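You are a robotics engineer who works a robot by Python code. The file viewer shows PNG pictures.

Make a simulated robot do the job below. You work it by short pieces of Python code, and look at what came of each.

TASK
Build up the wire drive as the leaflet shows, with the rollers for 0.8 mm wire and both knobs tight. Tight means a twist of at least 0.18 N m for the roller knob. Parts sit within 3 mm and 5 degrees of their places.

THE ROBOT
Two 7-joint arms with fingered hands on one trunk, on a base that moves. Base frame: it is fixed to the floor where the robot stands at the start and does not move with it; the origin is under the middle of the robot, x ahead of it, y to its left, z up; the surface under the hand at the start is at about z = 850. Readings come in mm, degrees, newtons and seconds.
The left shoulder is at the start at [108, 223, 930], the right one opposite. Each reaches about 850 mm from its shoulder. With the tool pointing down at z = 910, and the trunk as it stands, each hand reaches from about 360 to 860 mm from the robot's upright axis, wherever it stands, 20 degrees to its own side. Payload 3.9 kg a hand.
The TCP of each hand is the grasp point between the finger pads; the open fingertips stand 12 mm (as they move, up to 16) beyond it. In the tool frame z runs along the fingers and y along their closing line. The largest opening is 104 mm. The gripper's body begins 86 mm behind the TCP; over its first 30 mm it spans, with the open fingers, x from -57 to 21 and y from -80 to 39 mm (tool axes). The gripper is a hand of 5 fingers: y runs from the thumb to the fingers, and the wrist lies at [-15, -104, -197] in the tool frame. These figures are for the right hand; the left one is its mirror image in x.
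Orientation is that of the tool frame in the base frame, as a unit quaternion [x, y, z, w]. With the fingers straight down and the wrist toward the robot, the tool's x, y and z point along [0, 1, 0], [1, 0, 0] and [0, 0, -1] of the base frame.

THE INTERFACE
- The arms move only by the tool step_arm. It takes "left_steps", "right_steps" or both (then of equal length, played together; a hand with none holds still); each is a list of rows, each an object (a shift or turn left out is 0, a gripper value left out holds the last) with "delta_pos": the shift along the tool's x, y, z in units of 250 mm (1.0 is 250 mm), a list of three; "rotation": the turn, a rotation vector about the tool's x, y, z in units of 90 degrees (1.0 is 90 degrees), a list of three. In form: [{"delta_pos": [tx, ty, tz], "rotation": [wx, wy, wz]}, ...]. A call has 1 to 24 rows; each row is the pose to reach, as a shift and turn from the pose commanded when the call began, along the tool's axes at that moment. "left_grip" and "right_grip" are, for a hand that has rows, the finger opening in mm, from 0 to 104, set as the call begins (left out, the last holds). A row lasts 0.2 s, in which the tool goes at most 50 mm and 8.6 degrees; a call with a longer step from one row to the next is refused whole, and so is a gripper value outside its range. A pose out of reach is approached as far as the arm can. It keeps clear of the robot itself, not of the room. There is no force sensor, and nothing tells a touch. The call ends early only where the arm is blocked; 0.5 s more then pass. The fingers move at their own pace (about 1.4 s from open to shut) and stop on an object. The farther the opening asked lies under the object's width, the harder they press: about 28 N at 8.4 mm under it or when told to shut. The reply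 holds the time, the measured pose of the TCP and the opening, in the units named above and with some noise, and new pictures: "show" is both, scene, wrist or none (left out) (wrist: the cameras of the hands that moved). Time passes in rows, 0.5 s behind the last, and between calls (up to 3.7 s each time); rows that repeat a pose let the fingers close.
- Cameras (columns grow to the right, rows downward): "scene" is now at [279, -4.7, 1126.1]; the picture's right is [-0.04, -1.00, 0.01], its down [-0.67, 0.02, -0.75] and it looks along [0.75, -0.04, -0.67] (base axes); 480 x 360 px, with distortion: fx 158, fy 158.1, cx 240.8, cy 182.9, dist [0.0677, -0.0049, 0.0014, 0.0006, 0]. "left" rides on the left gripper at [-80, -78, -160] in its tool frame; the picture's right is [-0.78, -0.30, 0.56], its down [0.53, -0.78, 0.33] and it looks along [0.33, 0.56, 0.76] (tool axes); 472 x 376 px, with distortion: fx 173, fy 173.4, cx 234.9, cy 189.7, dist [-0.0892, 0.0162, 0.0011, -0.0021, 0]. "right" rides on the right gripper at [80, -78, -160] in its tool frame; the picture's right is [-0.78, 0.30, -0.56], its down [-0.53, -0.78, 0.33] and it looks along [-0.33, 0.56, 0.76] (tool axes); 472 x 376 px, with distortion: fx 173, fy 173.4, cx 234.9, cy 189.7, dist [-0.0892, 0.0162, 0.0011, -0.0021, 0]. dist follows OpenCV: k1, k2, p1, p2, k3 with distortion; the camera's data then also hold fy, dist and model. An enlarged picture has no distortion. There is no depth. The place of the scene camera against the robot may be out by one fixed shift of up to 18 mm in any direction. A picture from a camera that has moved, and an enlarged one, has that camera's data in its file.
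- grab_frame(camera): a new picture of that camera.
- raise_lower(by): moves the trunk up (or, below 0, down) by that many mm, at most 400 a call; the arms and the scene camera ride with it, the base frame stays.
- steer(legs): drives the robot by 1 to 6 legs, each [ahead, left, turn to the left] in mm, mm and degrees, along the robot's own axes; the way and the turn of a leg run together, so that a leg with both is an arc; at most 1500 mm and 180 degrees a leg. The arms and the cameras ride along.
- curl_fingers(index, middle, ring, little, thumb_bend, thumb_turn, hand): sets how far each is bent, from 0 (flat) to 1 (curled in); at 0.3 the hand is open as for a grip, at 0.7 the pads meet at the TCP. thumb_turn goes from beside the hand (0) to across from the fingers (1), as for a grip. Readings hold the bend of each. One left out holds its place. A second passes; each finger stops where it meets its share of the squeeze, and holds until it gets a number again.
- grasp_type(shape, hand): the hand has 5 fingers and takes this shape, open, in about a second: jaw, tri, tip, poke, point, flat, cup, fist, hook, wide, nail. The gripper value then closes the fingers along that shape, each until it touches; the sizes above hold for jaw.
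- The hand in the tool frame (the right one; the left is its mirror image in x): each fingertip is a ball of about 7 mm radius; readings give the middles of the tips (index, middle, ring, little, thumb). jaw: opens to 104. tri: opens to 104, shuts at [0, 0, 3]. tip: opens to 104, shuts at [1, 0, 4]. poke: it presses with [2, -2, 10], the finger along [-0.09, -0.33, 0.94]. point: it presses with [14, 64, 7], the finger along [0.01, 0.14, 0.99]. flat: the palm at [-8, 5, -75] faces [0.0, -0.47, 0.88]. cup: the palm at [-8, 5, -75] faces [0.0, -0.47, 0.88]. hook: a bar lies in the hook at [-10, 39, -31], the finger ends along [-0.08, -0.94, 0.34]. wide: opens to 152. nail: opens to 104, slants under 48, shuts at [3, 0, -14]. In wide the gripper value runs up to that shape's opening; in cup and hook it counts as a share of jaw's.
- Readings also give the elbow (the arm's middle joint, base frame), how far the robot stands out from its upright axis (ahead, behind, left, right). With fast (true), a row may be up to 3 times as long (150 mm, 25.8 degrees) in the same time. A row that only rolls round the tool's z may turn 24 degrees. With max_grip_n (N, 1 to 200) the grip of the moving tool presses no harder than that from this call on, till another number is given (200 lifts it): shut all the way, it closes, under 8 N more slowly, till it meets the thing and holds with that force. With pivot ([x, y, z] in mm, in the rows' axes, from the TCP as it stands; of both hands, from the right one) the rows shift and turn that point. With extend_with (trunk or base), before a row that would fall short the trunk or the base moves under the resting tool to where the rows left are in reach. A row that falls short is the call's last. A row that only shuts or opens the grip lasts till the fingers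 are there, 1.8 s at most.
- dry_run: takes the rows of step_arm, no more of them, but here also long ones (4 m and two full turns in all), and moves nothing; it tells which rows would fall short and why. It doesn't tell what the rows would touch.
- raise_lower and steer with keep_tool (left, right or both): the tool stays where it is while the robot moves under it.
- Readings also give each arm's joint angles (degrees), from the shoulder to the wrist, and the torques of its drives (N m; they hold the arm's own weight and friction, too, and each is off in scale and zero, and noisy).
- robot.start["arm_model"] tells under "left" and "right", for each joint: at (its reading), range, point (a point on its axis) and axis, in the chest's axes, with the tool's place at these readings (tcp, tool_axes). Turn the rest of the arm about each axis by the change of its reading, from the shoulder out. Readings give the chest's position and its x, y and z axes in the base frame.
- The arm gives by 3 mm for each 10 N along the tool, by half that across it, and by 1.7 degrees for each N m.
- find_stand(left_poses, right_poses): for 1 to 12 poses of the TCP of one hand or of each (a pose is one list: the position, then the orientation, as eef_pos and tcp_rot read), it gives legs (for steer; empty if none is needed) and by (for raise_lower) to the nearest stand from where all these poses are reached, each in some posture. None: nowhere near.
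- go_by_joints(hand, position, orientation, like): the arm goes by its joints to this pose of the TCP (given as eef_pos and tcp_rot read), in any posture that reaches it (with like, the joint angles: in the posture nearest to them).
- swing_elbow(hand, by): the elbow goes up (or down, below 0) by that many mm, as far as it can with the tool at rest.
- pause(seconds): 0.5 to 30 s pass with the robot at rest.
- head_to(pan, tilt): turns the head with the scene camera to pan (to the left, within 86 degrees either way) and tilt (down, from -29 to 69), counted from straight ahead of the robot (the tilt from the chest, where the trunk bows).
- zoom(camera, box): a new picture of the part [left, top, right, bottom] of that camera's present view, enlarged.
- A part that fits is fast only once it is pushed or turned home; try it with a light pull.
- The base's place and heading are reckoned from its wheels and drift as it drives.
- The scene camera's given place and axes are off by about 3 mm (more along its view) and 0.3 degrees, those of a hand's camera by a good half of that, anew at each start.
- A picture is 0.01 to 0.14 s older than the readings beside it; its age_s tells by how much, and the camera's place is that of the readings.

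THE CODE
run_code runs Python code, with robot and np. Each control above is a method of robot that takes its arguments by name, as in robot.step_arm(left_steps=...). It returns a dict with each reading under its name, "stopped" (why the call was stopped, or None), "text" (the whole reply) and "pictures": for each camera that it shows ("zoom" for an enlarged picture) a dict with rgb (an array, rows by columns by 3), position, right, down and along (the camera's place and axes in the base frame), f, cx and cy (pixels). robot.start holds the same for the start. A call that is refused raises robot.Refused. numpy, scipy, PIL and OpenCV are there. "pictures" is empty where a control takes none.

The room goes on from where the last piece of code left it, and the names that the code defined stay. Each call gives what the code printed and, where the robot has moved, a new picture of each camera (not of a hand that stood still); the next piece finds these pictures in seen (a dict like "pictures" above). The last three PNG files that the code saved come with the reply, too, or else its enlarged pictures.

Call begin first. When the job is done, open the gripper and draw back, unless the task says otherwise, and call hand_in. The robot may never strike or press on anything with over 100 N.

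Request:
begin()

```text
The code runs in /workdir/runs/start0.
t: 0.0
left_eef_pos: [525.5, 263.8, 1159.2]
left_tcp_rot: [0.707, 0.707, -0.001, -0.001]
left_width: 103.4
left_shape: jaw
left_bend: [0.3, 0.3, 0.3, 0.3, 0.3, 0.97]
left_fingertips: [[-5.9, 57.7, 2.6], [11.2, 59.8, 3.5], [28.2, 60.0, 0.2], [43.1, 57.6, -19.0], [-0.2, -58.7, 1.6]]
left_joint angles: [151.7, 38.7, -67.3, 72.5, 85.4, -115.3, 33.4]
left_joint torques: [17.84, -2.75, 3.13, -1.25, -0.38, 0.71, -0.01]
left_elbow: [301.7, 416.2, 1111.6]
right_eef_pos: [445.8, -233.3, 1133.5]
right_tcp_rot: [0.708, 0.707, 0.0, 0.0]
right_width: 103.6
right_shape: jaw
right_bend: [0.3, 0.3, 0.3, 0.3, 0.3, 0.97]
right_fingertips: [[6.0, 57.6, 2.8], [-11.8, 59.8, 4.1], [-28.4, 58.7, 0.6], [-43.3, 56.9, -19.3], [0.3, -58.6, 1.9]]
right_joint angles: [157.5, 45.8, -71.4, 92.7, -80.8, 115.3, -129.9]
right_joint torques: [7.69, -4.16, 3.77, -2.68, -0.47, -0.72, -0.08]
right_elbow: [268.0, -445.0, 1112.0]
trunk travel left (down, up): [-75.0, 316.0]
robot x, y, heading: [-1.8, 1.8, -0.1]
stands out: [601.0, 452.0, 490.0, 521.0]
chest position: [73.3, -0.3, 942.9]
chest axes: [[0.9375, 0.0, -0.3479], [0.0, 1.0, 0.0], [0.3479, 0.0, 0.9375]]
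head pan, tilt: [-2.5, 21.4]
at 0 s; pictures: scene, right, left
```

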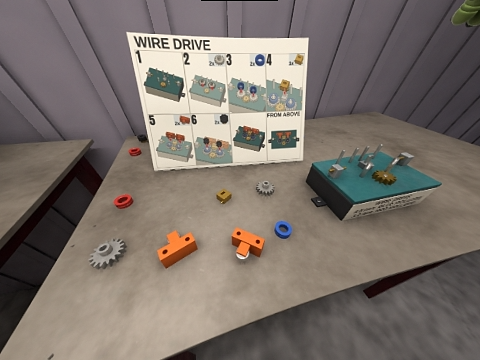

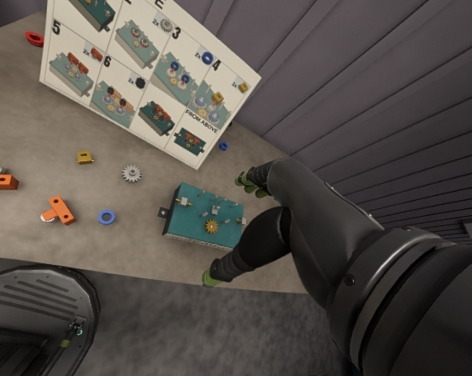

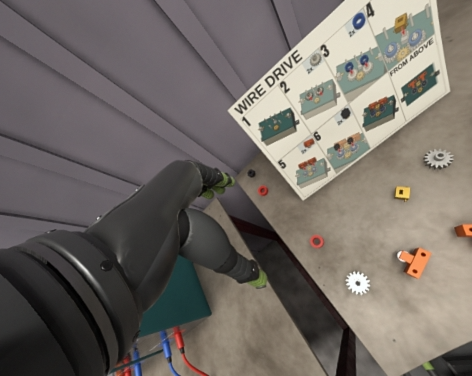

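```python
from PIL import Image
import numpy as np, cv2
print(robot.start.keys())
def save(p,name):
    Image.fromarray(p['rgb'] if isinstance(p,dict) else p).save(name)
r=robot.zoom(camera='scene',box=[120,25,315,175]); print(r['text']); 
z=r['pictures']['zoom']; print({k:(v if k!='rgb' else v.shape) for k,v in z.items()}); save(z,'a.png')
r=robot.zoom(camera='scene',box=[295,125,455,245]); save(r['pictures']['zoom'],'b.png')
r=robot.zoom(camera='scene',box=[80,130,310,290]); save(r['pictures']['zoom'],'c.png')
print(robot.start['arm_model'])
```

```text
dict_keys(['stopped', 'text', 't', 'left_eef_pos', 'left_tcp_rot', 'left_width', 'left_shape', 'left_bend', 'left_fingertips', 'left_joint angles', 'left_joint torques', 'left_elbow', 'right_eef_pos', 'right_tcp_rot', 'right_width', 'right_shape', 'right_bend', 'right_fingertips', 'right_joint angles', 'right_joint torques', 'right_elbow', 'trunk travel left (down, up)', 'robot x, y, heading', 'stands out', 'chest position', 'chest axes', 'head pan, tilt', 'pictures', 'arm_model'])
2.52 times; it has an f, cx and cy of its own
{'position': array([ 279. ,   -4.7, 1126.1]), 'right': array([-0.0402, -0.9991,  0.0149]), 'down': array([-0.6656,  0.0157, -0.7461]), 'along': array([ 0.7452, -0.0399, -0.6656]), 'f': 398.9, 'cx': 295.0, 'cy': 377.9, 'age_s': 0.044, 'rgb': (358, 480, 3)}
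{'left': {'at': [151.71, 38.75, -67.28, 72.48, 85.43, -115.33, 33.4], 'range': [[-66.0, 170.0], [-23.0, 147.0], [-147.0, 147.0], [2.0, 144.0], [-164.0, 164.0], [-115.0, 115.0], [-172.0, 172.0]], 'point': [[37.4, 153.6, 0.0], [37.4, 223.1, 0.0], [73.5, 284.6, 67.6], [156.5, 413.7, 239.1], [168.3, 381.8, 331.9], [177.6, 279.5, 510.0], [224.0, 279.5, 480.4]], 'axis': [[0.0, -1.0, 0.0], [-0.8819, 0.0, 0.4715], [-0.3677, -0.6259, -0.6878], [0.9274, -0.3013, -0.2217], [-0.0454, 0.4976, -0.8662], [-0.2962, -0.8348, -0.464], [-0.8429, 0.0, 0.5381]], 'slides': [False, False, False, False, False, False, False], 'tcp': [344.4, 264.5, 361.7], 'tool_axes': [[0.0, 1.0, 0.0], [0.937, 0.0, 0.3494], [0.3494, 0.0, -0.937]]}, 'right': {'at': [157.49, 45.85, -71.43, 92.74, -80.84, 115.3, -129.88], 'range': [[-66.0, 170.0], [-23.0, 147.0], [-147.0, 147.0], [2.0, 144.0], [-164.0, 164.0], [-115.0, 115.0], [-172.0, 172.0]], 'point': [[37.4, -153.5, 0.0], [37.4, -223.0, 0.0], [63.4, -293.5, 63.3], [123.4, -444.9, 226.0], [124.0, -391.4, 309.2], [114.1, -248.8, 456.9], [160.4, -248.8, 427.3]], 'axis': [[0.0, -1.0, 0.0], [0.9248, 0.0, -0.3803], [0.2649, -0.7175, 0.6442], [-0.9636, -0.2218, 0.1493], [-0.0484, 0.6938, 0.7185], [-0.4129, 0.6411, -0.6469], [0.8429, 0.0, -0.5381]], 'slides': [False, False, False, False, False, False, False], 'tcp': [280.8, -233.8, 308.6], 'tool_axes': [[0.0, 1.0, -0.0001], [0.937, 0.0, 0.3493], [0.3493, -0.0001, -0.937]]}}
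at 0 s; pictures: a.png, b.png, c.png
```

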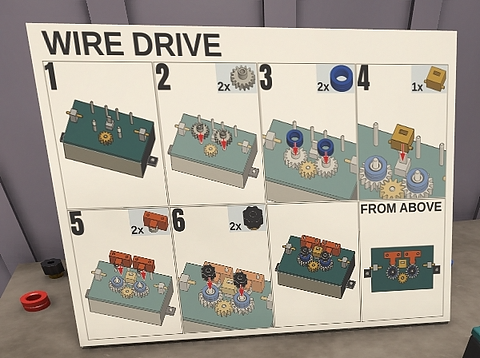

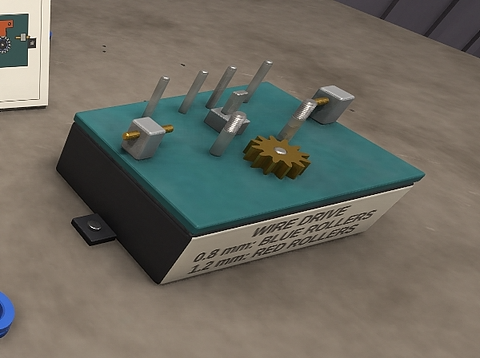

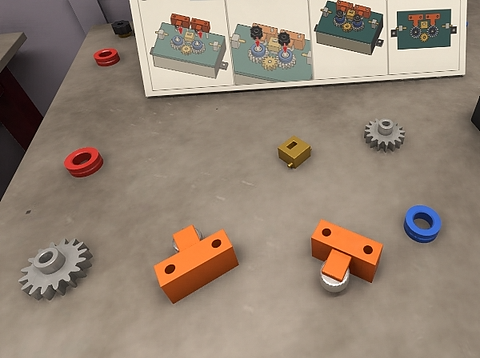

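```python
def zm(cam,box,up=1):
    r=robot.zoom(camera=cam,box=list(map(float,box))); p=r['pictures']['zoom']
    return p
def mosaic(ims,name,cols=2,up=1):
    ims=[i['rgb'] if isinstance(i,dict) else i for i in ims]
    h=max(i.shape[0] for i in ims); w=max(i.shape[1] for i in ims)
    rows=(len(ims)+cols-1)//cols
    M=np.zeros((rows*h,cols*w,3),np.uint8)
    for k,i in enumerate(ims):
        M[(k//cols)*h:(k//cols)*h+i.shape[0],(k%cols)*w:(k%cols)*w+i.shape[1]]=i
    if up!=1: M=cv2.resize(M,None,fx=up,fy=up,interpolation=cv2.INTER_CUBIC)
    save(M,name)
bs=[[135,50,190,112],[178,50,233,112],[220,50,275,112],[258,50,313,112],[140,110,195,170],[182,110,237,170],[222,108,277,168],[258,108,313,168]]
ims=[zm('scene',b) for b in bs]
mosaic(ims[:4],'a.png',2,1.5); mosaic(ims[4:],'b.png',2,1.5)
```

```text
at 0 s; pictures: a.png, b.png
```

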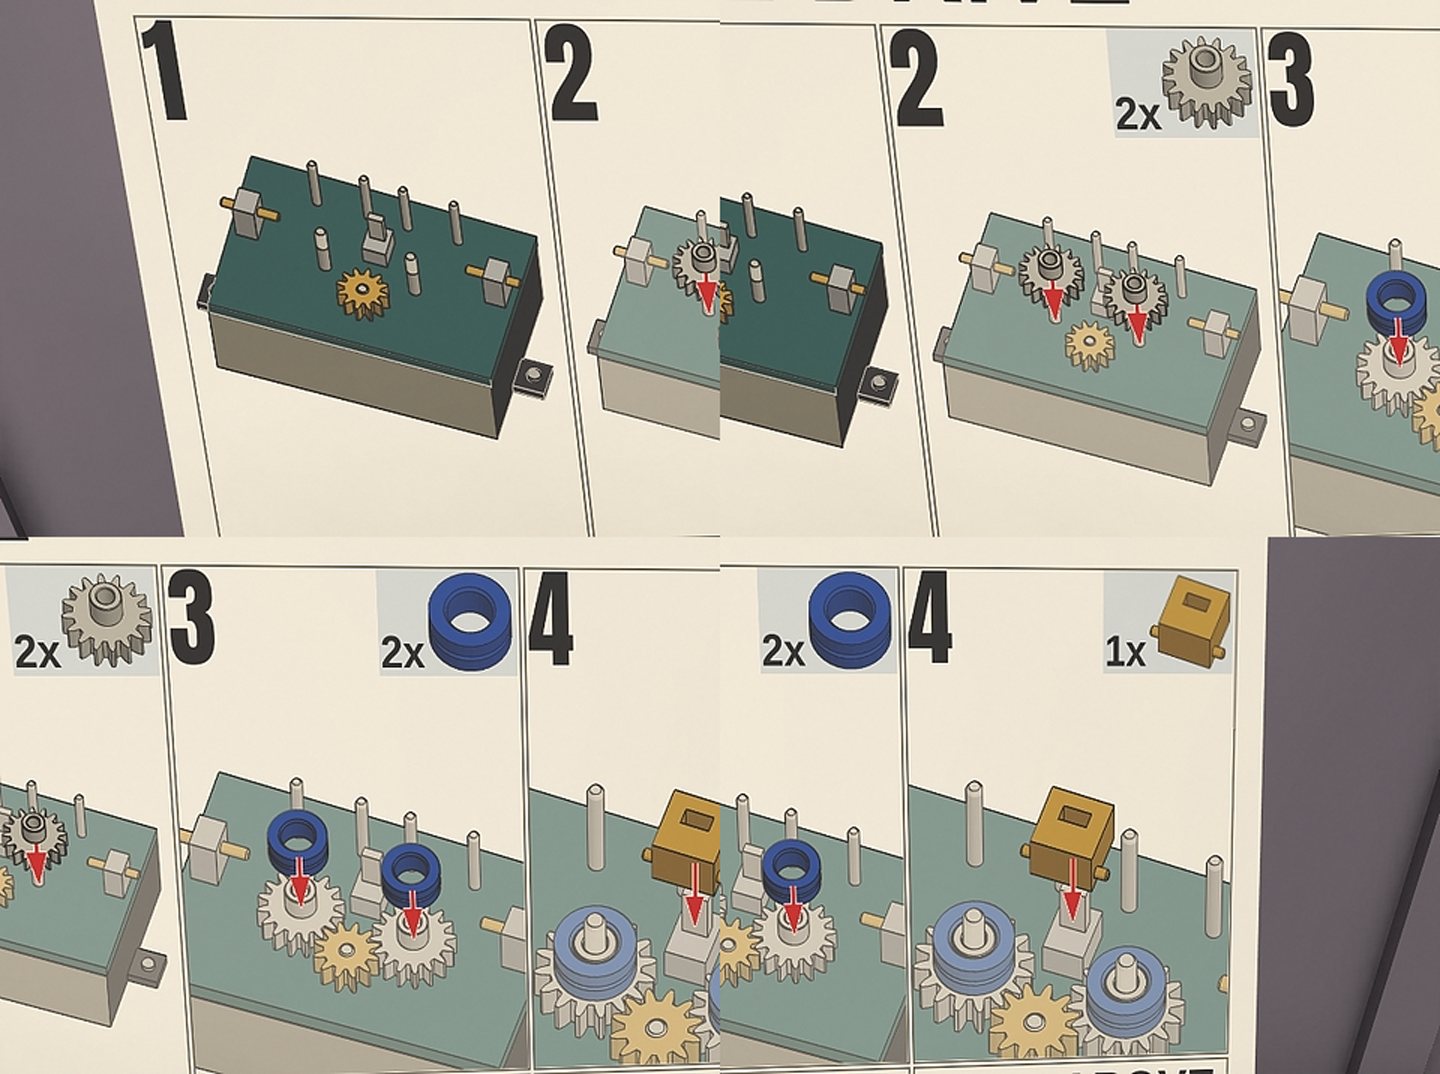

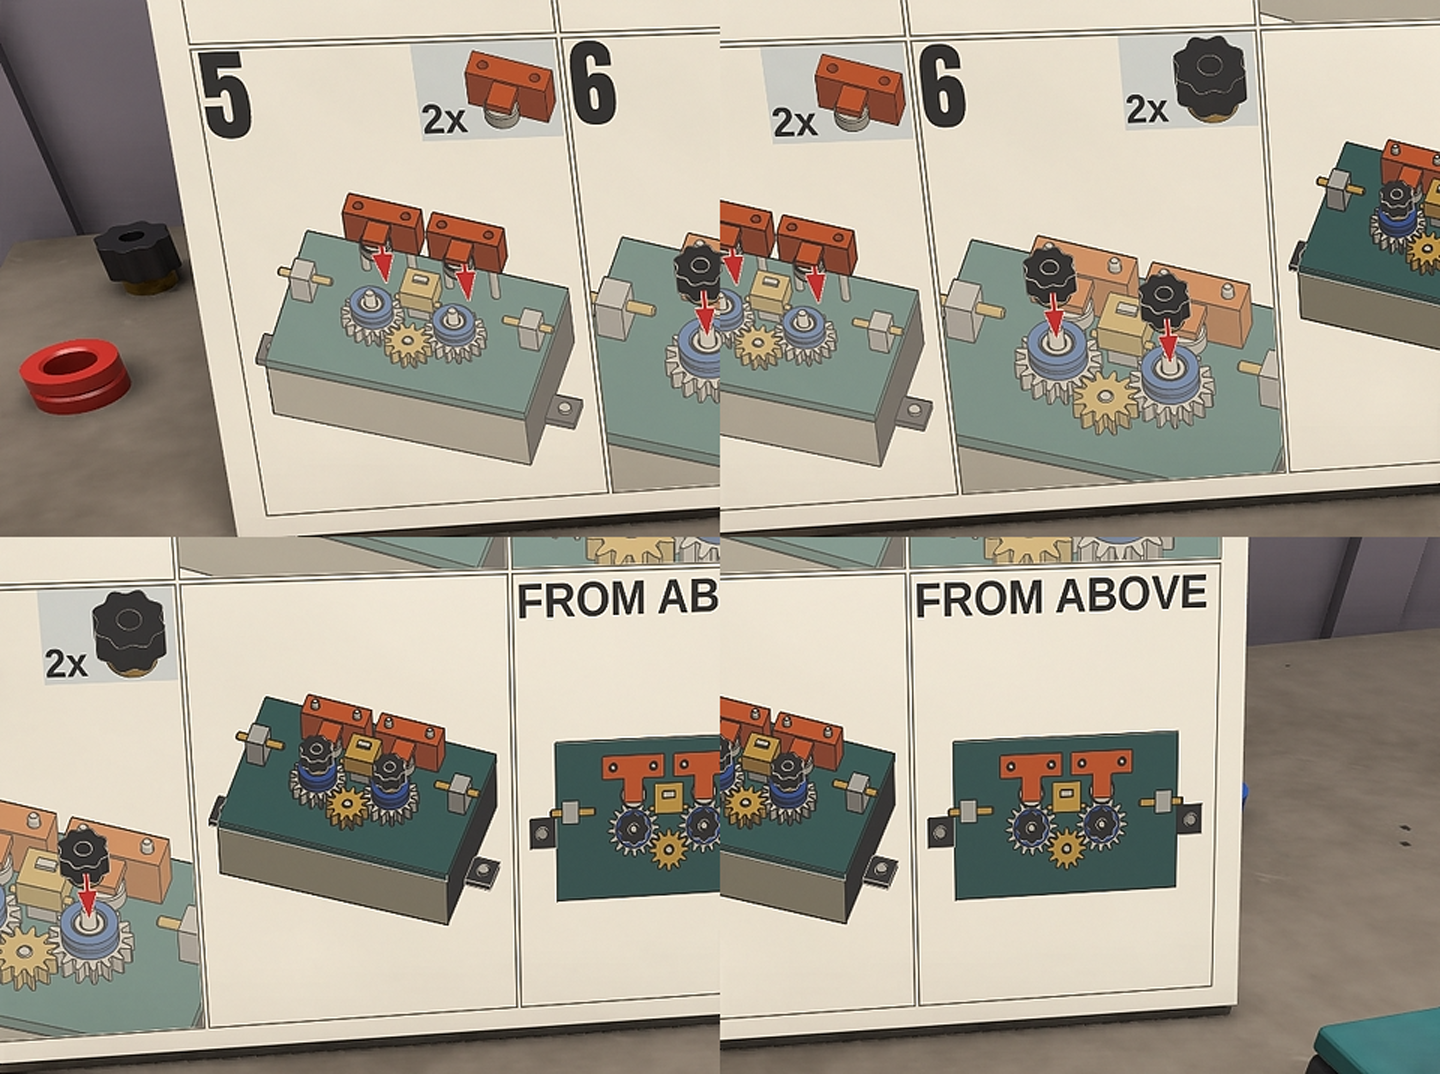

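```python
ims=[zm('right',[190,100,270,180]),zm('right',[150,165,260,255]),zm('left',[225,150,305,220]),zm('left',[300,120,472,310])]
mosaic(ims,'a.png',2,1.5)
for c in ['left','right']:
    p=robot.grab_frame(camera=c)['pictures'][c]
    print({k:(v if k!='rgb' else v.shape) for k,v in p.items()})
```

```text
{'position': array([ 448. ,  185.9, 1320.7]), 'right': array([-0.2972, -0.7763, -0.5559]), 'down': array([-0.7769,  0.5351, -0.3319]), 'along': array([ 0.5551,  0.3332, -0.7621]), 'f': 173.0, 'cx': 234.9, 'cy': 189.7, 'fy': 173.4, 'dist': array([-0.0892,  0.0162,  0.0011, -0.0021,  0.    ]), 'model': 'radial', 'age_s': 0.019, 'rgb': (376, 472, 3)}
{'position': array([ 369.1, -153.7, 1292.2]), 'right': array([ 0.2959, -0.7765,  0.5564]), 'down': array([-0.7768, -0.5346, -0.333 ]), 'along': array([ 0.556 , -0.3336, -0.7613]), 'f': 173.0, 'cx': 234.9, 'cy': 189.7, 'fy': 173.4, 'dist': array([-0.0892,  0.0162,  0.0011, -0.0021,  0.    ]), 'model': 'radial', 'age_s': 0.018, 'rgb': (376, 472, 3)}
at 0 s; pictures: a.png
```

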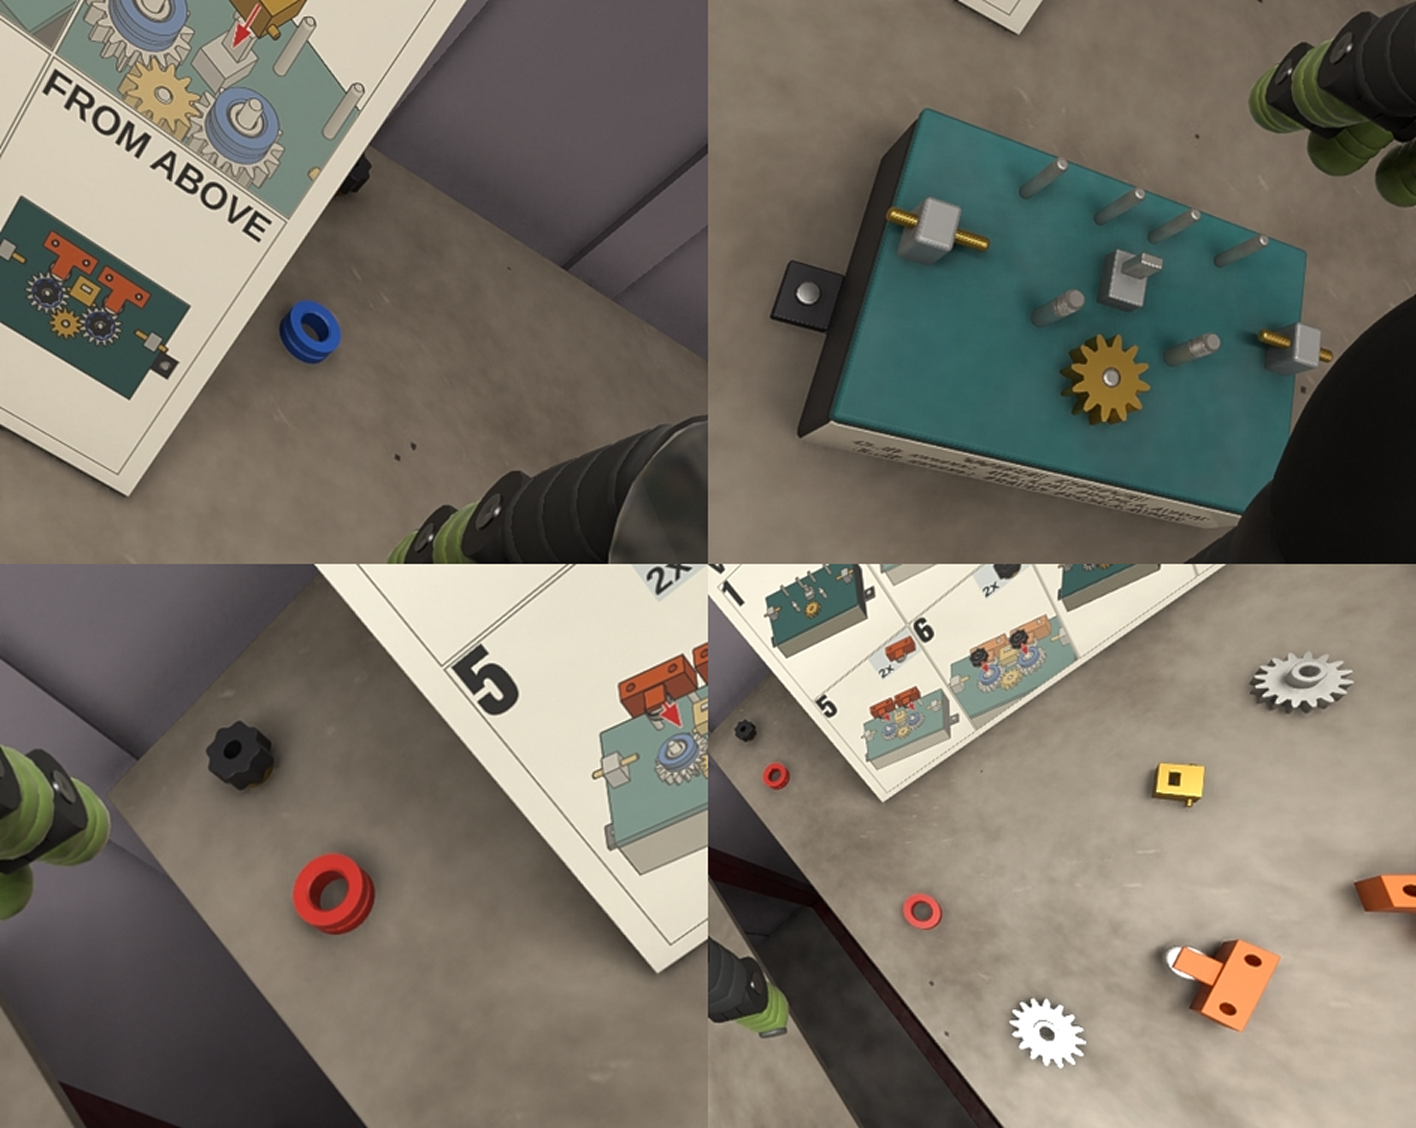

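```python
from scipy.spatial.transform import Rotation as Rot
from scipy.optimize import least_squares
np.set_printoptions(precision=2,suppress=True,linewidth=150)
def camR(p):
    M=np.array([p['right'],p['down'],p['along']],float).T
    U,S,Vt=np.linalg.svd(M); return U@Vt
def Kof(p): return np.array([[p['f'],0,p['cx']],[0,p.get('fy',p['f']),p['cy']],[0,0,1.]])
def ray(p,uv):
    uv=np.array(uv,float).reshape(-1,1,2)
    d=np.array(p.get('dist',np.zeros(5)),float)
    n=cv2.undistortPointsIter(uv,Kof(p),d,None,None,(3,100,1e-9)).reshape(-1,2)
    v=np.c_[n,np.ones(len(n))]@camR(p).T
    v/=np.linalg.norm(v,axis=1)[:,None]
    return v[0] if len(v)==1 else v
def onz(p,uv,z):
    v=ray(p,uv); o=np.array(p['position'],float)
    if v.ndim==1: return o+v*(z-o[2])/v[2]
    return o+v*((z-o[2])/v[:,2])[:,None]
def proj(p,X):
    X=np.array(X,float); one=X.ndim==1
    Xc=(X.reshape(-1,3)-p['position'])@camR(p)
    d=np.array(p.get('dist',np.zeros(5)),float)
    uv,_=cv2.projectPoints(Xc,np.zeros(3),np.zeros(3),Kof(p),d)
    uv=uv.reshape(-1,2)
    return uv[0] if one else uv
def tri(obs):
    A=np.zeros((3,3));b=np.zeros(3)
    for p,uv in obs:
        v=ray(p,uv);M=np.eye(3)-np.outer(v,v);A+=M;b+=M@p['position']
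    X=np.linalg.solve(A,b)
    res=[np.linalg.norm(np.cross(X-p['position'],ray(p,uv))) for p,uv in obs]
    return X,np.array(res)
S0=robot.start['pictures']
print(S0['scene'].keys())
sc,L,R=S0['scene'],S0['left'],S0['right']
for n,o in dict(gearA=[(sc,(108,252)),(L,(357,283))],gearB=[(sc,(265,186)),(L,(438,157)),(R,(132,173))],guide=[(sc,(224,195)),(L,(402,192)),(R,(85,157))],blue=[(sc,(283,229)),(R,(107,216))],red=[(sc,(123,200)),(L,(316,241))],knob=[(sc,(142,137)),(L,(251,174))],pinion=[(sc,(384,176)),(R,(212,226))],lf_bl=[(sc,(155,172)),(L,(303,200))],lf_tl=[(sc,(127,32)),(L,(228,108))],lf_tr=[(sc,(307,37)),(R,(261,77))],lf_br=[(sc,(303,162)),(R,(198,169))]).items():
    print(n,*tri(o))
print('blue2',onz(R,(223,146),858),'knob2',onz(R,(230,124),865))
```

```text
dict_keys(['position', 'right', 'down', 'along', 'f', 'cx', 'cy', 'fy', 'dist', 'model', 'age_s', 'rgb'])
gearA [410.52 201.22 863.2 ] [2.88 2.88]
gearB [551.4  -75.43 867.74] [3.51 2.92 2.53]
guide [526.56  21.26 865.18] [3.51 3.01 1.94]
blue [438.21 -92.04 869.49] [0.38 0.38]
red [520.28 232.56 865.97] [2.68 2.68]
knob [791.35 302.6  875.63] [5.22 5.22]
pinion [ 511.28 -290.29  930.13] [0.98 0.98]
lf_bl [629.4  209.75 856.1 ] [1.9 1.9]
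lf_tl [ 774.03  221.14 1121.19] [2.07 2.07]
lf_tr [ 804.72 -187.45 1121.74] [2.94 2.94]
lf_br [ 669.15 -208.28  859.16] [2.11 2.11]
blue2 [ 813.84 -241.33  858.  ] knob2 [ 925.91 -223.55  865.  ]
at 0 s; pictures: none, as the robot has not moved
```

```python
ims=[];HP={}
for pan,tilt in [(-45,25),(45,25),(0,60),(0,-10)]:
    r=robot.head_to(pan=pan,tilt=tilt); HP[(pan,tilt)]=r['pictures']['scene']; ims.append(r['pictures']['scene'])
mosaic(ims,'a.png',2,1.5)
r=robot.head_to(pan=-10,tilt=25)
print(r['text'])
```

```text
t: 8.3
left_eef_pos: [525.7, 263.8, 1159.2]
left_tcp_rot: [0.707, 0.707, -0.001, -0.001]
left_width: 103.4
left_shape: jaw
left_bend: [0.3, 0.3, 0.3, 0.3, 0.3, 0.97]
left_fingertips: [[-5.9, 57.7, 2.6], [11.2, 59.8, 3.5], [28.2, 60.0, 0.2], [43.1, 57.6, -19.0], [-0.2, -58.7, 1.6]]
left_joint angles: [151.7, 38.7, -67.3, 72.4, 85.4, -115.3, 33.4]
left_joint torques: [17.64, -2.82, 3.11, -1.28, -0.38, 0.73, 0.0]
left_elbow: [307.0, 415.9, 1113.1]
right_eef_pos: [446.0, -233.3, 1133.5]
right_tcp_rot: [0.708, 0.707, 0.0, 0.0]
right_width: 103.6
right_shape: jaw
right_bend: [0.3, 0.3, 0.3, 0.3, 0.3, 0.97]
right_fingertips: [[6.0, 57.6, 2.8], [-11.8, 59.8, 4.1], [-28.4, 58.7, 0.6], [-43.3, 56.9, -19.3], [0.3, -58.6, 1.9]]
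right_joint angles: [157.5, 45.8, -71.5, 92.7, -80.8, 115.3, -129.9]
right_joint torques: [7.86, -4.44, 3.56, -2.77, -0.47, -0.65, -0.09]
right_elbow: [268.0, -445.0, 1112.0]
trunk travel left (down, up): [-75.0, 316.0]
robot x, y, heading: [-1.8, 1.8, -0.1]
stands out: [601.0, 452.0, 489.0, 520.0]
chest position: [73.3, -0.3, 942.9]
chest axes: [[0.9376, 0.0, -0.3478], [0.0, 1.0, 0.0], [0.3478, 0.0, 0.9376]]
head pan, tilt: [-9.9, 25.0]
at 8 s; pictures: scene, a.png
```

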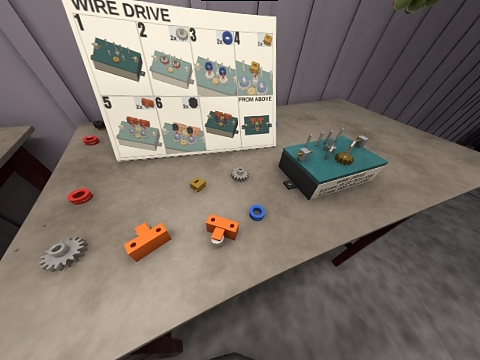

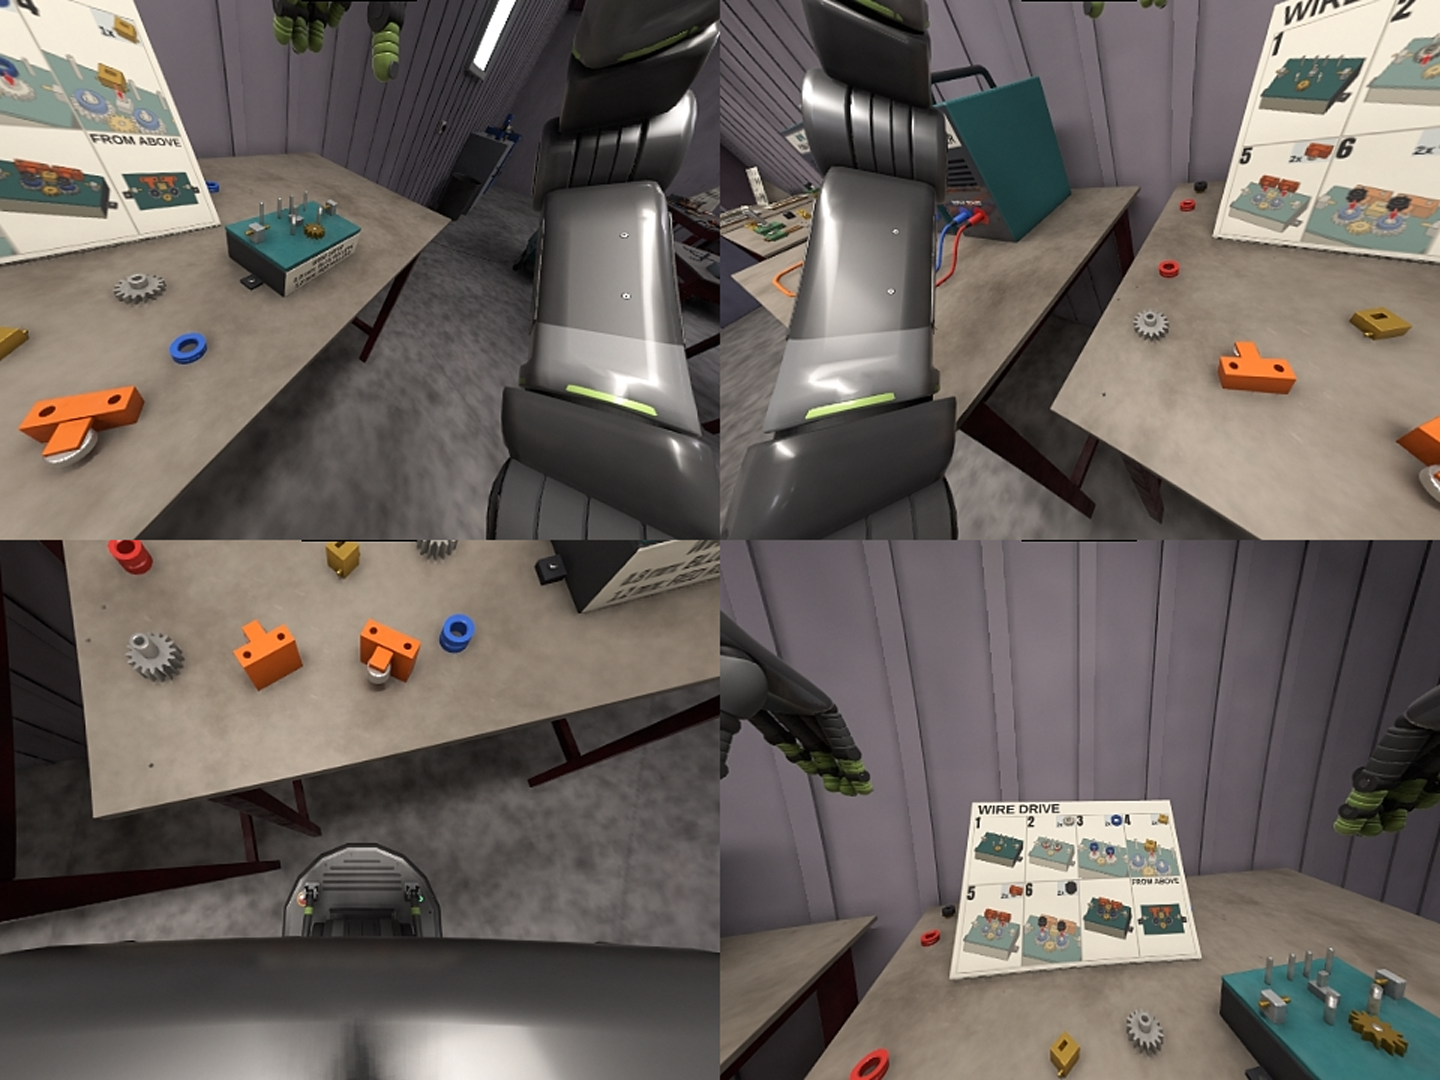

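```python
print('FL',onz(HP[(0,60)],(62,185),850),'F',onz(HP[(0,60)],(478,93),850))
print('FR',onz(HP[(-45,25)],(298,147),850),'BR',onz(HP[(-45,25)],(213,102),850))
print('BL',onz(L,(235,178),850), onz(HP[(45,25)],((1180-720)/1.5,182/1.5),850))
p=HP[(-45,25)]
print('base corners bottom',onz(p,(285/1.5,295/1.5),850),onz(p,(227/1.5,257/1.5),850),onz(p,(358/1.5,252/1.5),850))
ST={}
def upd(r):
    for k,v in r.items():
        if k not in('pictures','text'): ST[k]=v
    return r
upd(robot.start)
def meas(h): return np.array(ST[h+'_eef_pos'],float),Rot.from_quat(ST[h+'_tcp_rot'])
CMD={h:meas(h) for h in('left','right')}
R0=Rot.from_matrix(np.array([[0,1,0],[1,0,0],[0,0,-1.]]).T)
def Rz(a): return Rot.from_euler('z',a,degrees=True)
def down(yaw): return Rz(yaw)*R0
def rows_for(h,poses):
    p0,r0=CMD[h]
    return [{'delta_pos':(r0.inv().apply(p-p0)/250).tolist(),'rotation':((r0.inv()*r).as_rotvec()/(np.pi/2)).tolist()} for p,r in poses]
def interp(p0,r0,p1,r1,step,astep):
    d=(r0.inv()*r1).as_rotvec()
    n=max(1,int(np.ceil(max(np.linalg.norm(p1-p0)/step,np.degrees(np.linalg.norm(d))/astep)-1e-9)))
    return [(p0+(p1-p0)*k/n,r0*Rot.from_rotvec(d*k/n)) for k in range(1,n+1)]
def err(h):
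    p,r=meas(h);pc,rc=CMD[h]
    return p-pc,np.degrees((r*rc.inv()).as_rotvec())
def play(h,poses,grip=None,show='none',quiet=False,**kw):
    r=None
    for i in range(0,len(poses),24):
        ch=poses[i:i+24]
        a={h+'_steps':rows_for(h,ch)}
        if grip is not None: a[h+'_grip']=float(grip)
        if show!='none' and i+24>=len(poses): a['show']=show
        r=upd(robot.step_arm(**a,**kw))
        CMD[h]=ch[-1]
        if r['stopped']:
            print('STOPPED',r['stopped']); CMD[h]=meas(h); break
    if not quiet:
        e=err(h); print(h,'at',meas(h)[0],'err',e[0],e[1],'w',ST[h+'_width'],'q',ST[h+'_joint angles'])
    return r
def move(h,p=None,rot=None,grip=None,step=30,astep=7,hold=0,**kw):
    p0,r0=CMD[h]
    p=p0 if p is None else np.array(p,float); rot=r0 if rot is None else rot
    ps=interp(p0,r0,p,rot,step,astep); ps+= [ps[-1]]*hold
    return play(h,ps,grip,**kw)
def dry(h,poses):
    r=robot.dry_run(**{h+'_steps':rows_for(h,[(np.array(p,float),r) for p,r in poses])}); return r['text']
print(dry('right',[([600,-330,1133],down(0)),([700,-380,1100],down(0))]))
print(dry('right',[([510,-290,1000],down(0)),([510,-290,940],down(0))]))
print(dry('right',[([551,-75,1000],down(0)),([551,-75,870],down(0))]))
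print(dry('right',[([410,201,1000],down(30)),([410,201,870],down(30))]))
```

```text
FL [260.03 243.89 850.  ] F [ 393.74 -337.17  850.  ]
FR [ 517.92 -821.06  850.  ] BR [1101.85 -735.24  850.  ]
BL [834.33 374.57 850.  ] [863.59 377.46 850.  ]
base corners bottom [ 472.85 -220.44  850.  ] [ 592.91 -184.75  850.  ] [ 510.71 -412.84  850.  ]
right hand would fall short: row 2 (row 2: joint 7 at its end (1 is at the shoulder); short by 54.0 mm and 0.0 degrees; the last pose is in reach with the trunk moved by 50.0 mm; with extend_with the robot looks for a place from which the rows are in reach)
right fingertips at the last pose, as now bent (base frame): [[758.0, -374.0, 1097.0], [759.0, -391.0, 1096.0], [759.0, -408.0, 1100.0], [757.0, -423.0, 1119.0], [641.0, -380.0, 1098.0]]
every row is in reach
right fingertips at the last pose, as now bent (base frame): [[567.0, -284.0, 937.0], [568.0, -301.0, 936.0], [568.0, -318.0, 940.0], [566.0, -333.0, 959.0], [450.0, -290.0, 938.0]]
every row is in reach
right fingertips at the last pose, as now bent (base frame): [[608.0, -69.0, 867.0], [609.0, -86.0, 866.0], [609.0, -103.0, 870.0], [607.0, -118.0, 889.0], [491.0, -75.0, 868.0]]
every row is in reach
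right fingertips at the last pose, as now bent (base frame): [[456.0, 235.0, 867.0], [465.0, 220.0, 866.0], [474.0, 206.0, 870.0], [480.0, 192.0, 889.0], [358.0, 171.0, 868.0]]
at 8 s; pictures: scene
```

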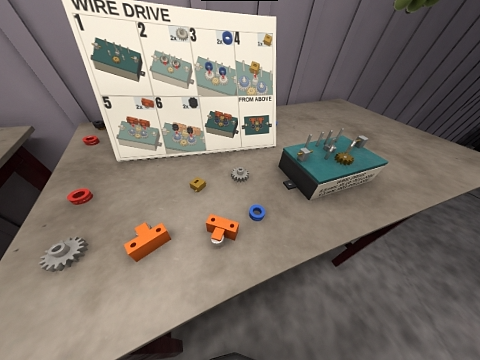

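```python
import time
r=upd(robot.grasp_type(shape='tri',hand='right')); print(r['right_fingertips'],r['right_bend'],r['right_width'])
print(dry('right',[([560,-330,1080],down(15)),([680,-400,1050],down(35))]))
```

```text
[[8.0, 57.8, 2.7], [-9.0, 58.3, 4.4], [-25.2, -7.3, -51.1], [-36.6, -8.9, -54.0], [0.3, -58.6, 1.9]] [0.31, 0.3, 0.92, 0.91, 0.3, 0.97] 101.9
right hand would fall short: row 2 (row 2: joint 7 at its end (1 is at the shoulder); short by 124.0 mm and 17.0 degrees; the last pose is in reach with the trunk moved by 50.0 mm; with extend_with the robot looks for a place from which the rows are in reach)
right fingertips at the last pose, as now bent (base frame): [[722.0, -360.0, 1047.0], [733.0, -374.0, 1046.0], [688.0, -425.0, 1101.0], [693.0, -436.0, 1104.0], [631.0, -434.0, 1048.0]]
at 9 s; pictures: scene
```

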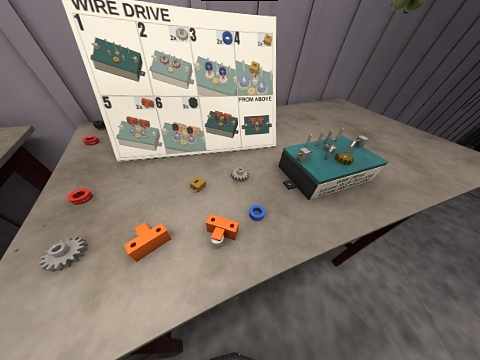

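```python
AM=robot.start['arm_model']
def fk_chest(h,q,full=False):
    m=AM[h]; Rm=np.eye(3); t=np.zeros(3); pts=[]
    for i in range(7):
        a=np.array(m['axis'][i],float);a/=np.linalg.norm(a);c=np.array(m['point'][i],float)
        pts.append(Rm@c+t)
        Ri=Rot.from_rotvec(a*np.radians(q[i]-m['at'][i])).as_matrix()
        t=Rm@(c-Ri@c)+t; Rm=Rm@Ri
    P=Rm@np.array(m['tcp'])+t; RR=Rm@Rot.from_matrix(np.array(m['tool_axes']).T).as_matrix()
    return (P,RR,np.array(pts)) if full else (P,RR)
def chest(): return np.array(ST['chest position'],float),Rot.from_matrix(np.array(ST['chest axes'],float).T).as_matrix()
def fk(h,q,ch=None):
    c,C=ch or chest(); P,RR,pts=fk_chest(h,q,True)
    return c+C@P,Rot.from_matrix(C@RR),pts@C.T+c
print(fk('right',ST['right_joint angles'])[0],fk('right',ST['right_joint angles'])[2])
def ik(h,p,r,q0,ch=None,marg=0):
    rg=np.array(AM[h]['range']); lo=rg[:,0]+marg; hi=rg[:,1]-marg
    def f(q):
        P,RR,_=fk(h,q,ch); return np.r_[P-p,np.degrees((RR*r.inv()).as_rotvec())*4,(q-q0)*0.002]
    s=least_squares(f,np.clip(q0,lo+1e-3,hi-1e-3),bounds=(lo,hi),max_nfev=60)
    return s.x,np.linalg.norm(s.fun[:6])
def sync():
    for h in('left','right'): CMD[h]=meas(h)
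r=upd(robot.raise_lower(by=120)); print(r['text']); sync()
```

```text
[ 444.16 -234.06 1134.52] [[ 108.27 -153.8   929.89]
 [ 108.27 -223.3   929.89]
 [ 154.69 -293.74  980.25]
 [ 267.62 -444.98 1112.03]
 [ 297.2  -391.45 1189.77]
 [ 339.46 -248.77 1331.57]
 [ 372.57 -248.85 1287.71]]
t: 11.3
left_eef_pos: [526.7, 264.2, 1278.1]
left_tcp_rot: [0.707, 0.707, -0.001, 0.0]
left_width: 103.4
left_shape: jaw
left_bend: [0.3, 0.3, 0.3, 0.3, 0.3, 0.97]
left_fingertips: [[-5.9, 57.7, 2.6], [11.2, 59.8, 3.5], [28.2, 60.0, 0.2], [43.1, 57.6, -19.0], [-0.2, -58.7, 1.6]]
left_joint angles: [129.0, 33.1, -56.2, 65.7, 71.4, -114.9, 27.0]
left_joint torques: [21.92, -2.08, 3.29, -0.49, -0.15, 0.69, -0.04]
left_elbow: [287.8, 387.7, 1225.8]
right_eef_pos: [447.8, -233.4, 1250.4]
right_tcp_rot: [0.708, 0.707, 0.0, 0.0]
right_width: 101.9
right_shape: tri
right_bend: [0.31, 0.3, 0.95, 0.96, 0.3, 0.97]
right_fingertips: [[9.1, 58.1, 3.3], [-9.0, 58.3, 4.4], [-26.2, -8.1, -55.1], [-36.7, -8.1, -62.4], [0.7, -60.2, 2.1]]
right_joint angles: [133.2, 42.5, -63.6, 89.0, -92.1, 115.0, -134.3]
right_joint torques: [10.26, -3.52, 4.54, -1.78, -0.34, -0.53, -0.02]
right_elbow: [252.6, -431.8, 1222.2]
trunk travel left (down, up): [-195.0, 196.0]
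robot x, y, heading: [-1.8, 1.8, -0.1]
stands out: [602.0, 417.0, 466.0, 510.0]
chest position: [12.2, -0.0, 1075.2]
chest axes: [[0.9897, 0.0, -0.143], [0.0, 1.0, 0.0001], [0.143, -0.0001, 0.9897]]
head pan, tilt: [-9.9, 25.1]
at 11 s; pictures: scene, right, left
```

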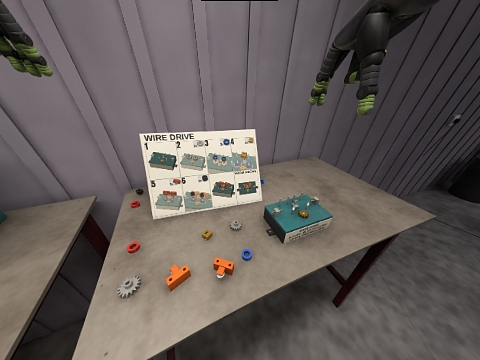

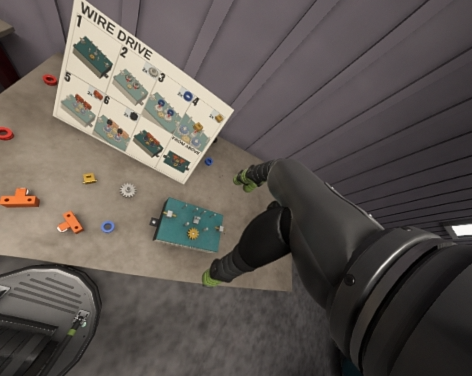

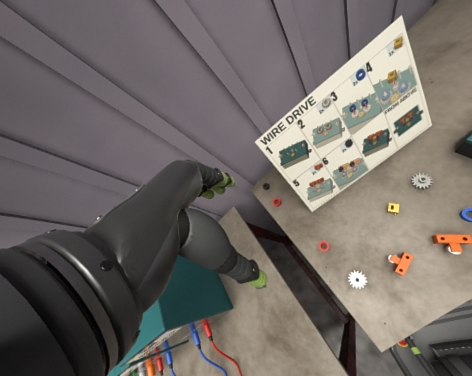

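```python
def scan(h,p,yaws,q0=None,ch=None):
    q=np.array(ST[h+'_joint angles'] if q0 is None else q0,float)
    # path to the pose
    p0,r0,_=fk(h,q,ch)
    for pp,rr in interp(p0,r0,np.array(p,float),down(0 if 0 in yaws else yaws[0]),60,15): q,e=ik(h,pp,rr,q,ch,2)
    out={}
    for seq in ([y for y in yaws if y>=0],[y for y in yaws if y<0][::-1]):
        qq=q.copy()
        for y in seq:
            qq,e=ik(h,np.array(p,float),down(y),qq,ch,2); out[y]=(qq.copy(),e,fk(h,qq,ch)[2][3])
    for y in sorted(out): print(y,out[y][0].round(0),round(out[y][1],1),out[y][2].round(0))
scan('right',[530,-295,950],list(range(-90,181,15)))
```

```text
-90 [ 120.   37. -108.   90.  -98.  113.  -45.] 0.0 [ 304. -407. 1165.]
-75 [ 114.   43.  -99.   97. -109.  113.  -58.] 0.0 [ 294. -430. 1138.]
-60 [ 111.   47.  -93.  103. -115.  109.  -71.] 0.0 [ 280. -451. 1121.]
-45 [ 110.   52.  -91.  108. -118.  101.  -85.] 0.0 [ 261. -470. 1113.]
-30 [ 108.   57.  -88.  111. -118.   93.  -99.] 0.0 [ 241. -487. 1103.]
-15 [ 104.   61.  -83.  111. -116.   84. -115.] 0.0 [ 223. -501. 1091.]
0 [  98.   64.  -75.  110. -112.   78. -134.] 0.0 [ 209. -509. 1075.]
15 [ 120.   66. -103.  107.  -97.   61. -151.] 0.0 [ 190. -515. 1121.]
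30 [ 109.   67.  -90.  104.  -90.   62. -170.] 8.7 [ 192. -517. 1098.]
45 [ 124.   66. -109.  109.  -90.   55. -170.] 57.7 [ 188. -514. 1130.]
60 [ 149.   57. -145.  116.  -91.   33. -170.] 103.5 [ 179. -492. 1206.]
75 [ 147.   56. -145.  119. -100.   30. -170.] 145.2 [ 188. -487. 1207.]
90 [ 145.   54. -145.  122. -110.   27. -170.] 185.0 [ 200. -480. 1207.]
105 [ 142.   52. -145.  123. -121.   23. -170.] 222.8 [ 214. -473. 1205.]
120 [ 107.   26. -145.   18. -162. -113. -119.] 124.4 [ 348. -356. 1099.]
135 [ 109.   26. -145.   24. -162. -113. -127.] 146.8 [ 346. -357. 1108.]
150 [ 110.   26. -145.   28. -162. -113. -136.] 175.2 [ 345. -356. 1117.]
165 [ 112.   25. -145.   31. -162. -113. -144.] 207.5 [ 346. -353. 1124.]
180 [ 113.   25. -145.   34. -162. -113. -153.] 241.9 [ 346. -349. 1131.]
at 11 s; pictures: none, as the robot has not moved
```

```python
scan('right',[530,-295,950],list(range(-120,181,15)),q0=[98,64,-75,110,68,-78,46])
print(dry('right',[([560,-380,1150],down(0)),([680,-400,1100],down(10))]))
```

```text
-120 [ 125.   28. -123.   74.  104. -113.  155.] 0.0 [ 319. -361. 1195.]
-105 [ 123.   32. -116.   82.   93. -113.  146.] 0.0 [ 312. -383. 1184.]
-90 [ 120.   37. -108.   90.   82. -113.  135.] 0.0 [ 304. -407. 1165.]
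-75 [ 114.   43.  -99.   97.   71. -113.  122.] 0.0 [ 294. -430. 1138.]
-60 [ 107.   47.  -88.  103.   63. -111.  107.] 0.0 [ 282. -451. 1107.]
-45 [ 106.   52.  -86.  108.   60. -103.   94.] 0.0 [ 263. -470. 1101.]
-30 [104.  57. -83. 111.  60. -95.  80.] 0.0 [ 243. -487. 1093.]
-15 [101.  61. -79. 111.  63. -86.  64.] 0.0 [ 225. -500. 1082.]
0 [ 98.  64. -75. 110.  68. -78.  46.] 0.0 [ 209. -509. 1074.]
15 [ 96.  66. -73. 107.  77. -71.  27.] 0.0 [ 200. -515. 1071.]
30 [ 94.  66. -71. 102.  88. -68.   6.] 0.0 [ 199. -515. 1067.]
45 [ 93.  64. -69.  96.  98. -70. -15.] 0.0 [ 207. -511. 1062.]
60 [ 92.  61. -67.  89. 107. -76. -33.] 0.0 [ 222. -502. 1058.]
75 [ 92.  57. -66.  81. 112. -85. -50.] 0.0 [ 242. -488. 1056.]
90 [ 93.  52. -66.  73. 116. -94. -65.] 0.0 [ 264. -471. 1059.]
105 [  96.   47.  -70.   64.  119. -102.  -80.] 0.0 [ 285. -451. 1068.]
120 [  98.   42.  -73.   57.  119. -111.  -94.] 0.0 [ 305. -429. 1076.]
135 [ 109.   38.  -96.   51.  130. -113. -113.] 0.0 [ 317. -407. 1117.]
150 [ 119.   29. -126.   47.  145. -113. -136.] 0.0 [ 327. -370. 1163.]
165 [ 124.   22. -145.   46.  153. -113. -156.] 1.5 [ 334. -334. 1189.]
180 [ 125.   20. -145.   50.  146. -113. -168.] 4.5 [ 334. -325. 1198.]
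right hand would fall short: row 2 (row 2: joint 7 at its end (1 is at the shoulder); short by 64.0 mm and 5.0 degrees; another posture of the arm reaches the last pose; with extend_with the robot looks for a place from which the rows are in reach)
right fingertips at the last pose, as now bent (base frame): [[733.0, -381.0, 1100.0], [737.0, -399.0, 1099.0], [674.0, -426.0, 1158.0], [676.0, -437.0, 1165.0], [618.0, -411.0, 1101.0]]
at 11 s; pictures: scene
```

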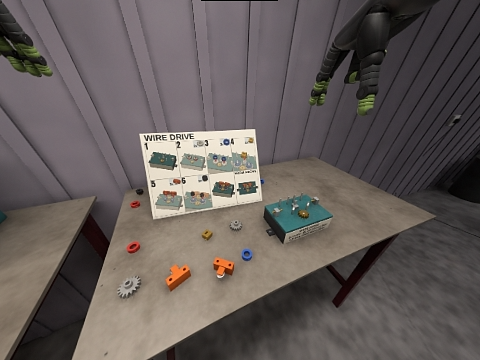

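```python
tp=np.array([480,-330,1130.]); tr=down(15)
q,e=ik('right',tp,tr,np.array([110,50,-70,100,80,-90,30.]),marg=2); print(q,e)
try:
    r=upd(robot.go_by_joints(hand='right',position=tp.tolist(),orientation=tr.as_quat().tolist(),like=q.tolist())); print(r['text']); CMD['right']=(tp,tr)
except robot.Refused as ex: print('REF',ex)
```

```text
[115.32  63.47 -62.95  97.23  90.64 -96.28  20.19] 2.3928895382620744e-05
t: 17.9
left_eef_pos: [524.8, 264.0, 1279.9]
left_tcp_rot: [0.707, 0.707, -0.001, 0.0]
left_width: 103.8
left_shape: jaw
left_bend: [0.3, 0.3, 0.3, 0.3, 0.3, 0.97]
left_fingertips: [[-5.9, 57.7, 2.6], [11.2, 59.8, 3.5], [28.2, 60.0, 0.2], [43.1, 57.6, -19.0], [-0.2, -58.7, 1.6]]
left_joint angles: [129.8, 32.5, -55.5, 64.7, 70.8, -115.7, 26.4]
left_joint torques: [20.45, -1.58, 2.98, -0.39, -0.26, 0.8, -0.02]
left_elbow: [289.0, 387.1, 1225.5]
right_eef_pos: [479.5, -330.3, 1129.0]
right_tcp_rot: [0.607, 0.795, -0.001, 0.0]
right_width: 101.9
right_shape: tri
right_bend: [0.31, 0.3, 0.95, 0.96, 0.3, 0.97]
right_fingertips: [[9.1, 58.1, 3.3], [-9.0, 58.3, 4.4], [-26.2, -8.1, -55.1], [-36.7, -8.1, -62.4], [0.7, -60.2, 2.1]]
right_joint angles: [115.7, 63.4, -61.8, 97.5, 90.9, -97.3, 20.4]
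right_joint torques: [8.87, -2.24, 5.33, -1.07, -0.2, 0.54, -0.05]
right_elbow: [204.4, -509.4, 1126.2]
trunk travel left (down, up): [-195.0, 196.0]
robot x, y, heading: [-1.8, 1.8, -0.1]
stands out: [601.0, 419.0, 462.0, 582.0]
chest position: [15.8, -0.7, 1071.9]
chest axes: [[0.989, 0.0001, -0.148], [0.0, 1.0, 0.0006], [0.148, -0.0006, 0.989]]
head pan, tilt: [-9.9, 25.1]
at 18 s; pictures: scene, right
```

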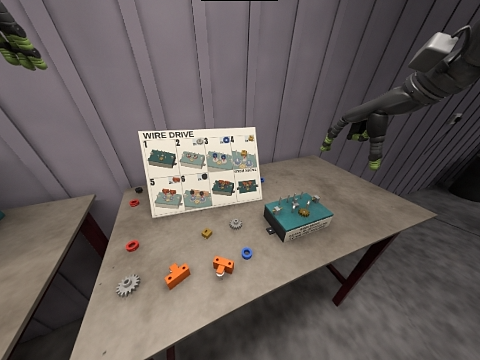

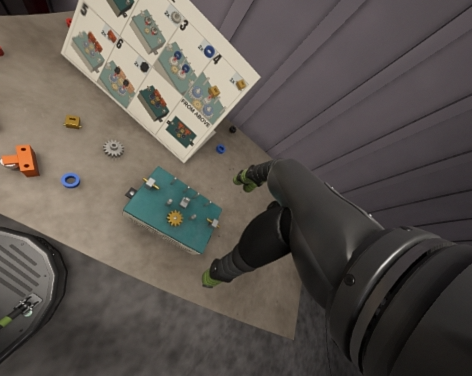

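```python
V1=seen['right']
print(dry('right',[([600,-400,1100],down(35)),([700,-420,1050],down(60))]))
move('right',[600,-400,1100],down(35)); move('right',[700,-420,1050],down(60))
V2=robot.grab_frame(camera='right')['pictures']['right']
save(cv2.resize(V2['rgb'],None,fx=2.5,fy=2.5,interpolation=cv2.INTER_CUBIC),'a.png')
```

```text
right hand would fall short: row 2 (row 2: the arm is stretched; short by 64.0 mm and 13.0 degrees; no clear posture reaches the last pose from here; it does with the base 200.0 mm ahead and 0.0 to the left; with extend_with the robot looks for a place from which the rows are in reach)
right fingertips at the last pose, as now bent (base frame): [[721.0, -365.0, 1047.0], [737.0, -373.0, 1046.0], [718.0, -439.0, 1105.0], [727.0, -445.0, 1112.0], [670.0, -472.0, 1048.0]]
right at [ 598.  -399.2 1098.5] err [-2.   0.8 -1.5] [-0.1   0.05  0.08] w 101.9 q [111.2, 49.6, -61.2, 55.0, 92.1, -93.6, -26.2]
right at [ 645.3 -409.2 1077.8] err [-54.7  10.8  27.8] [ -0.11   0.03 -13.43] w 101.9 q [117.6, 29.5, -62.6, 9.5, 89.9, -96.0, -60.7]
at 21 s; pictures: scene, right, a.png
```

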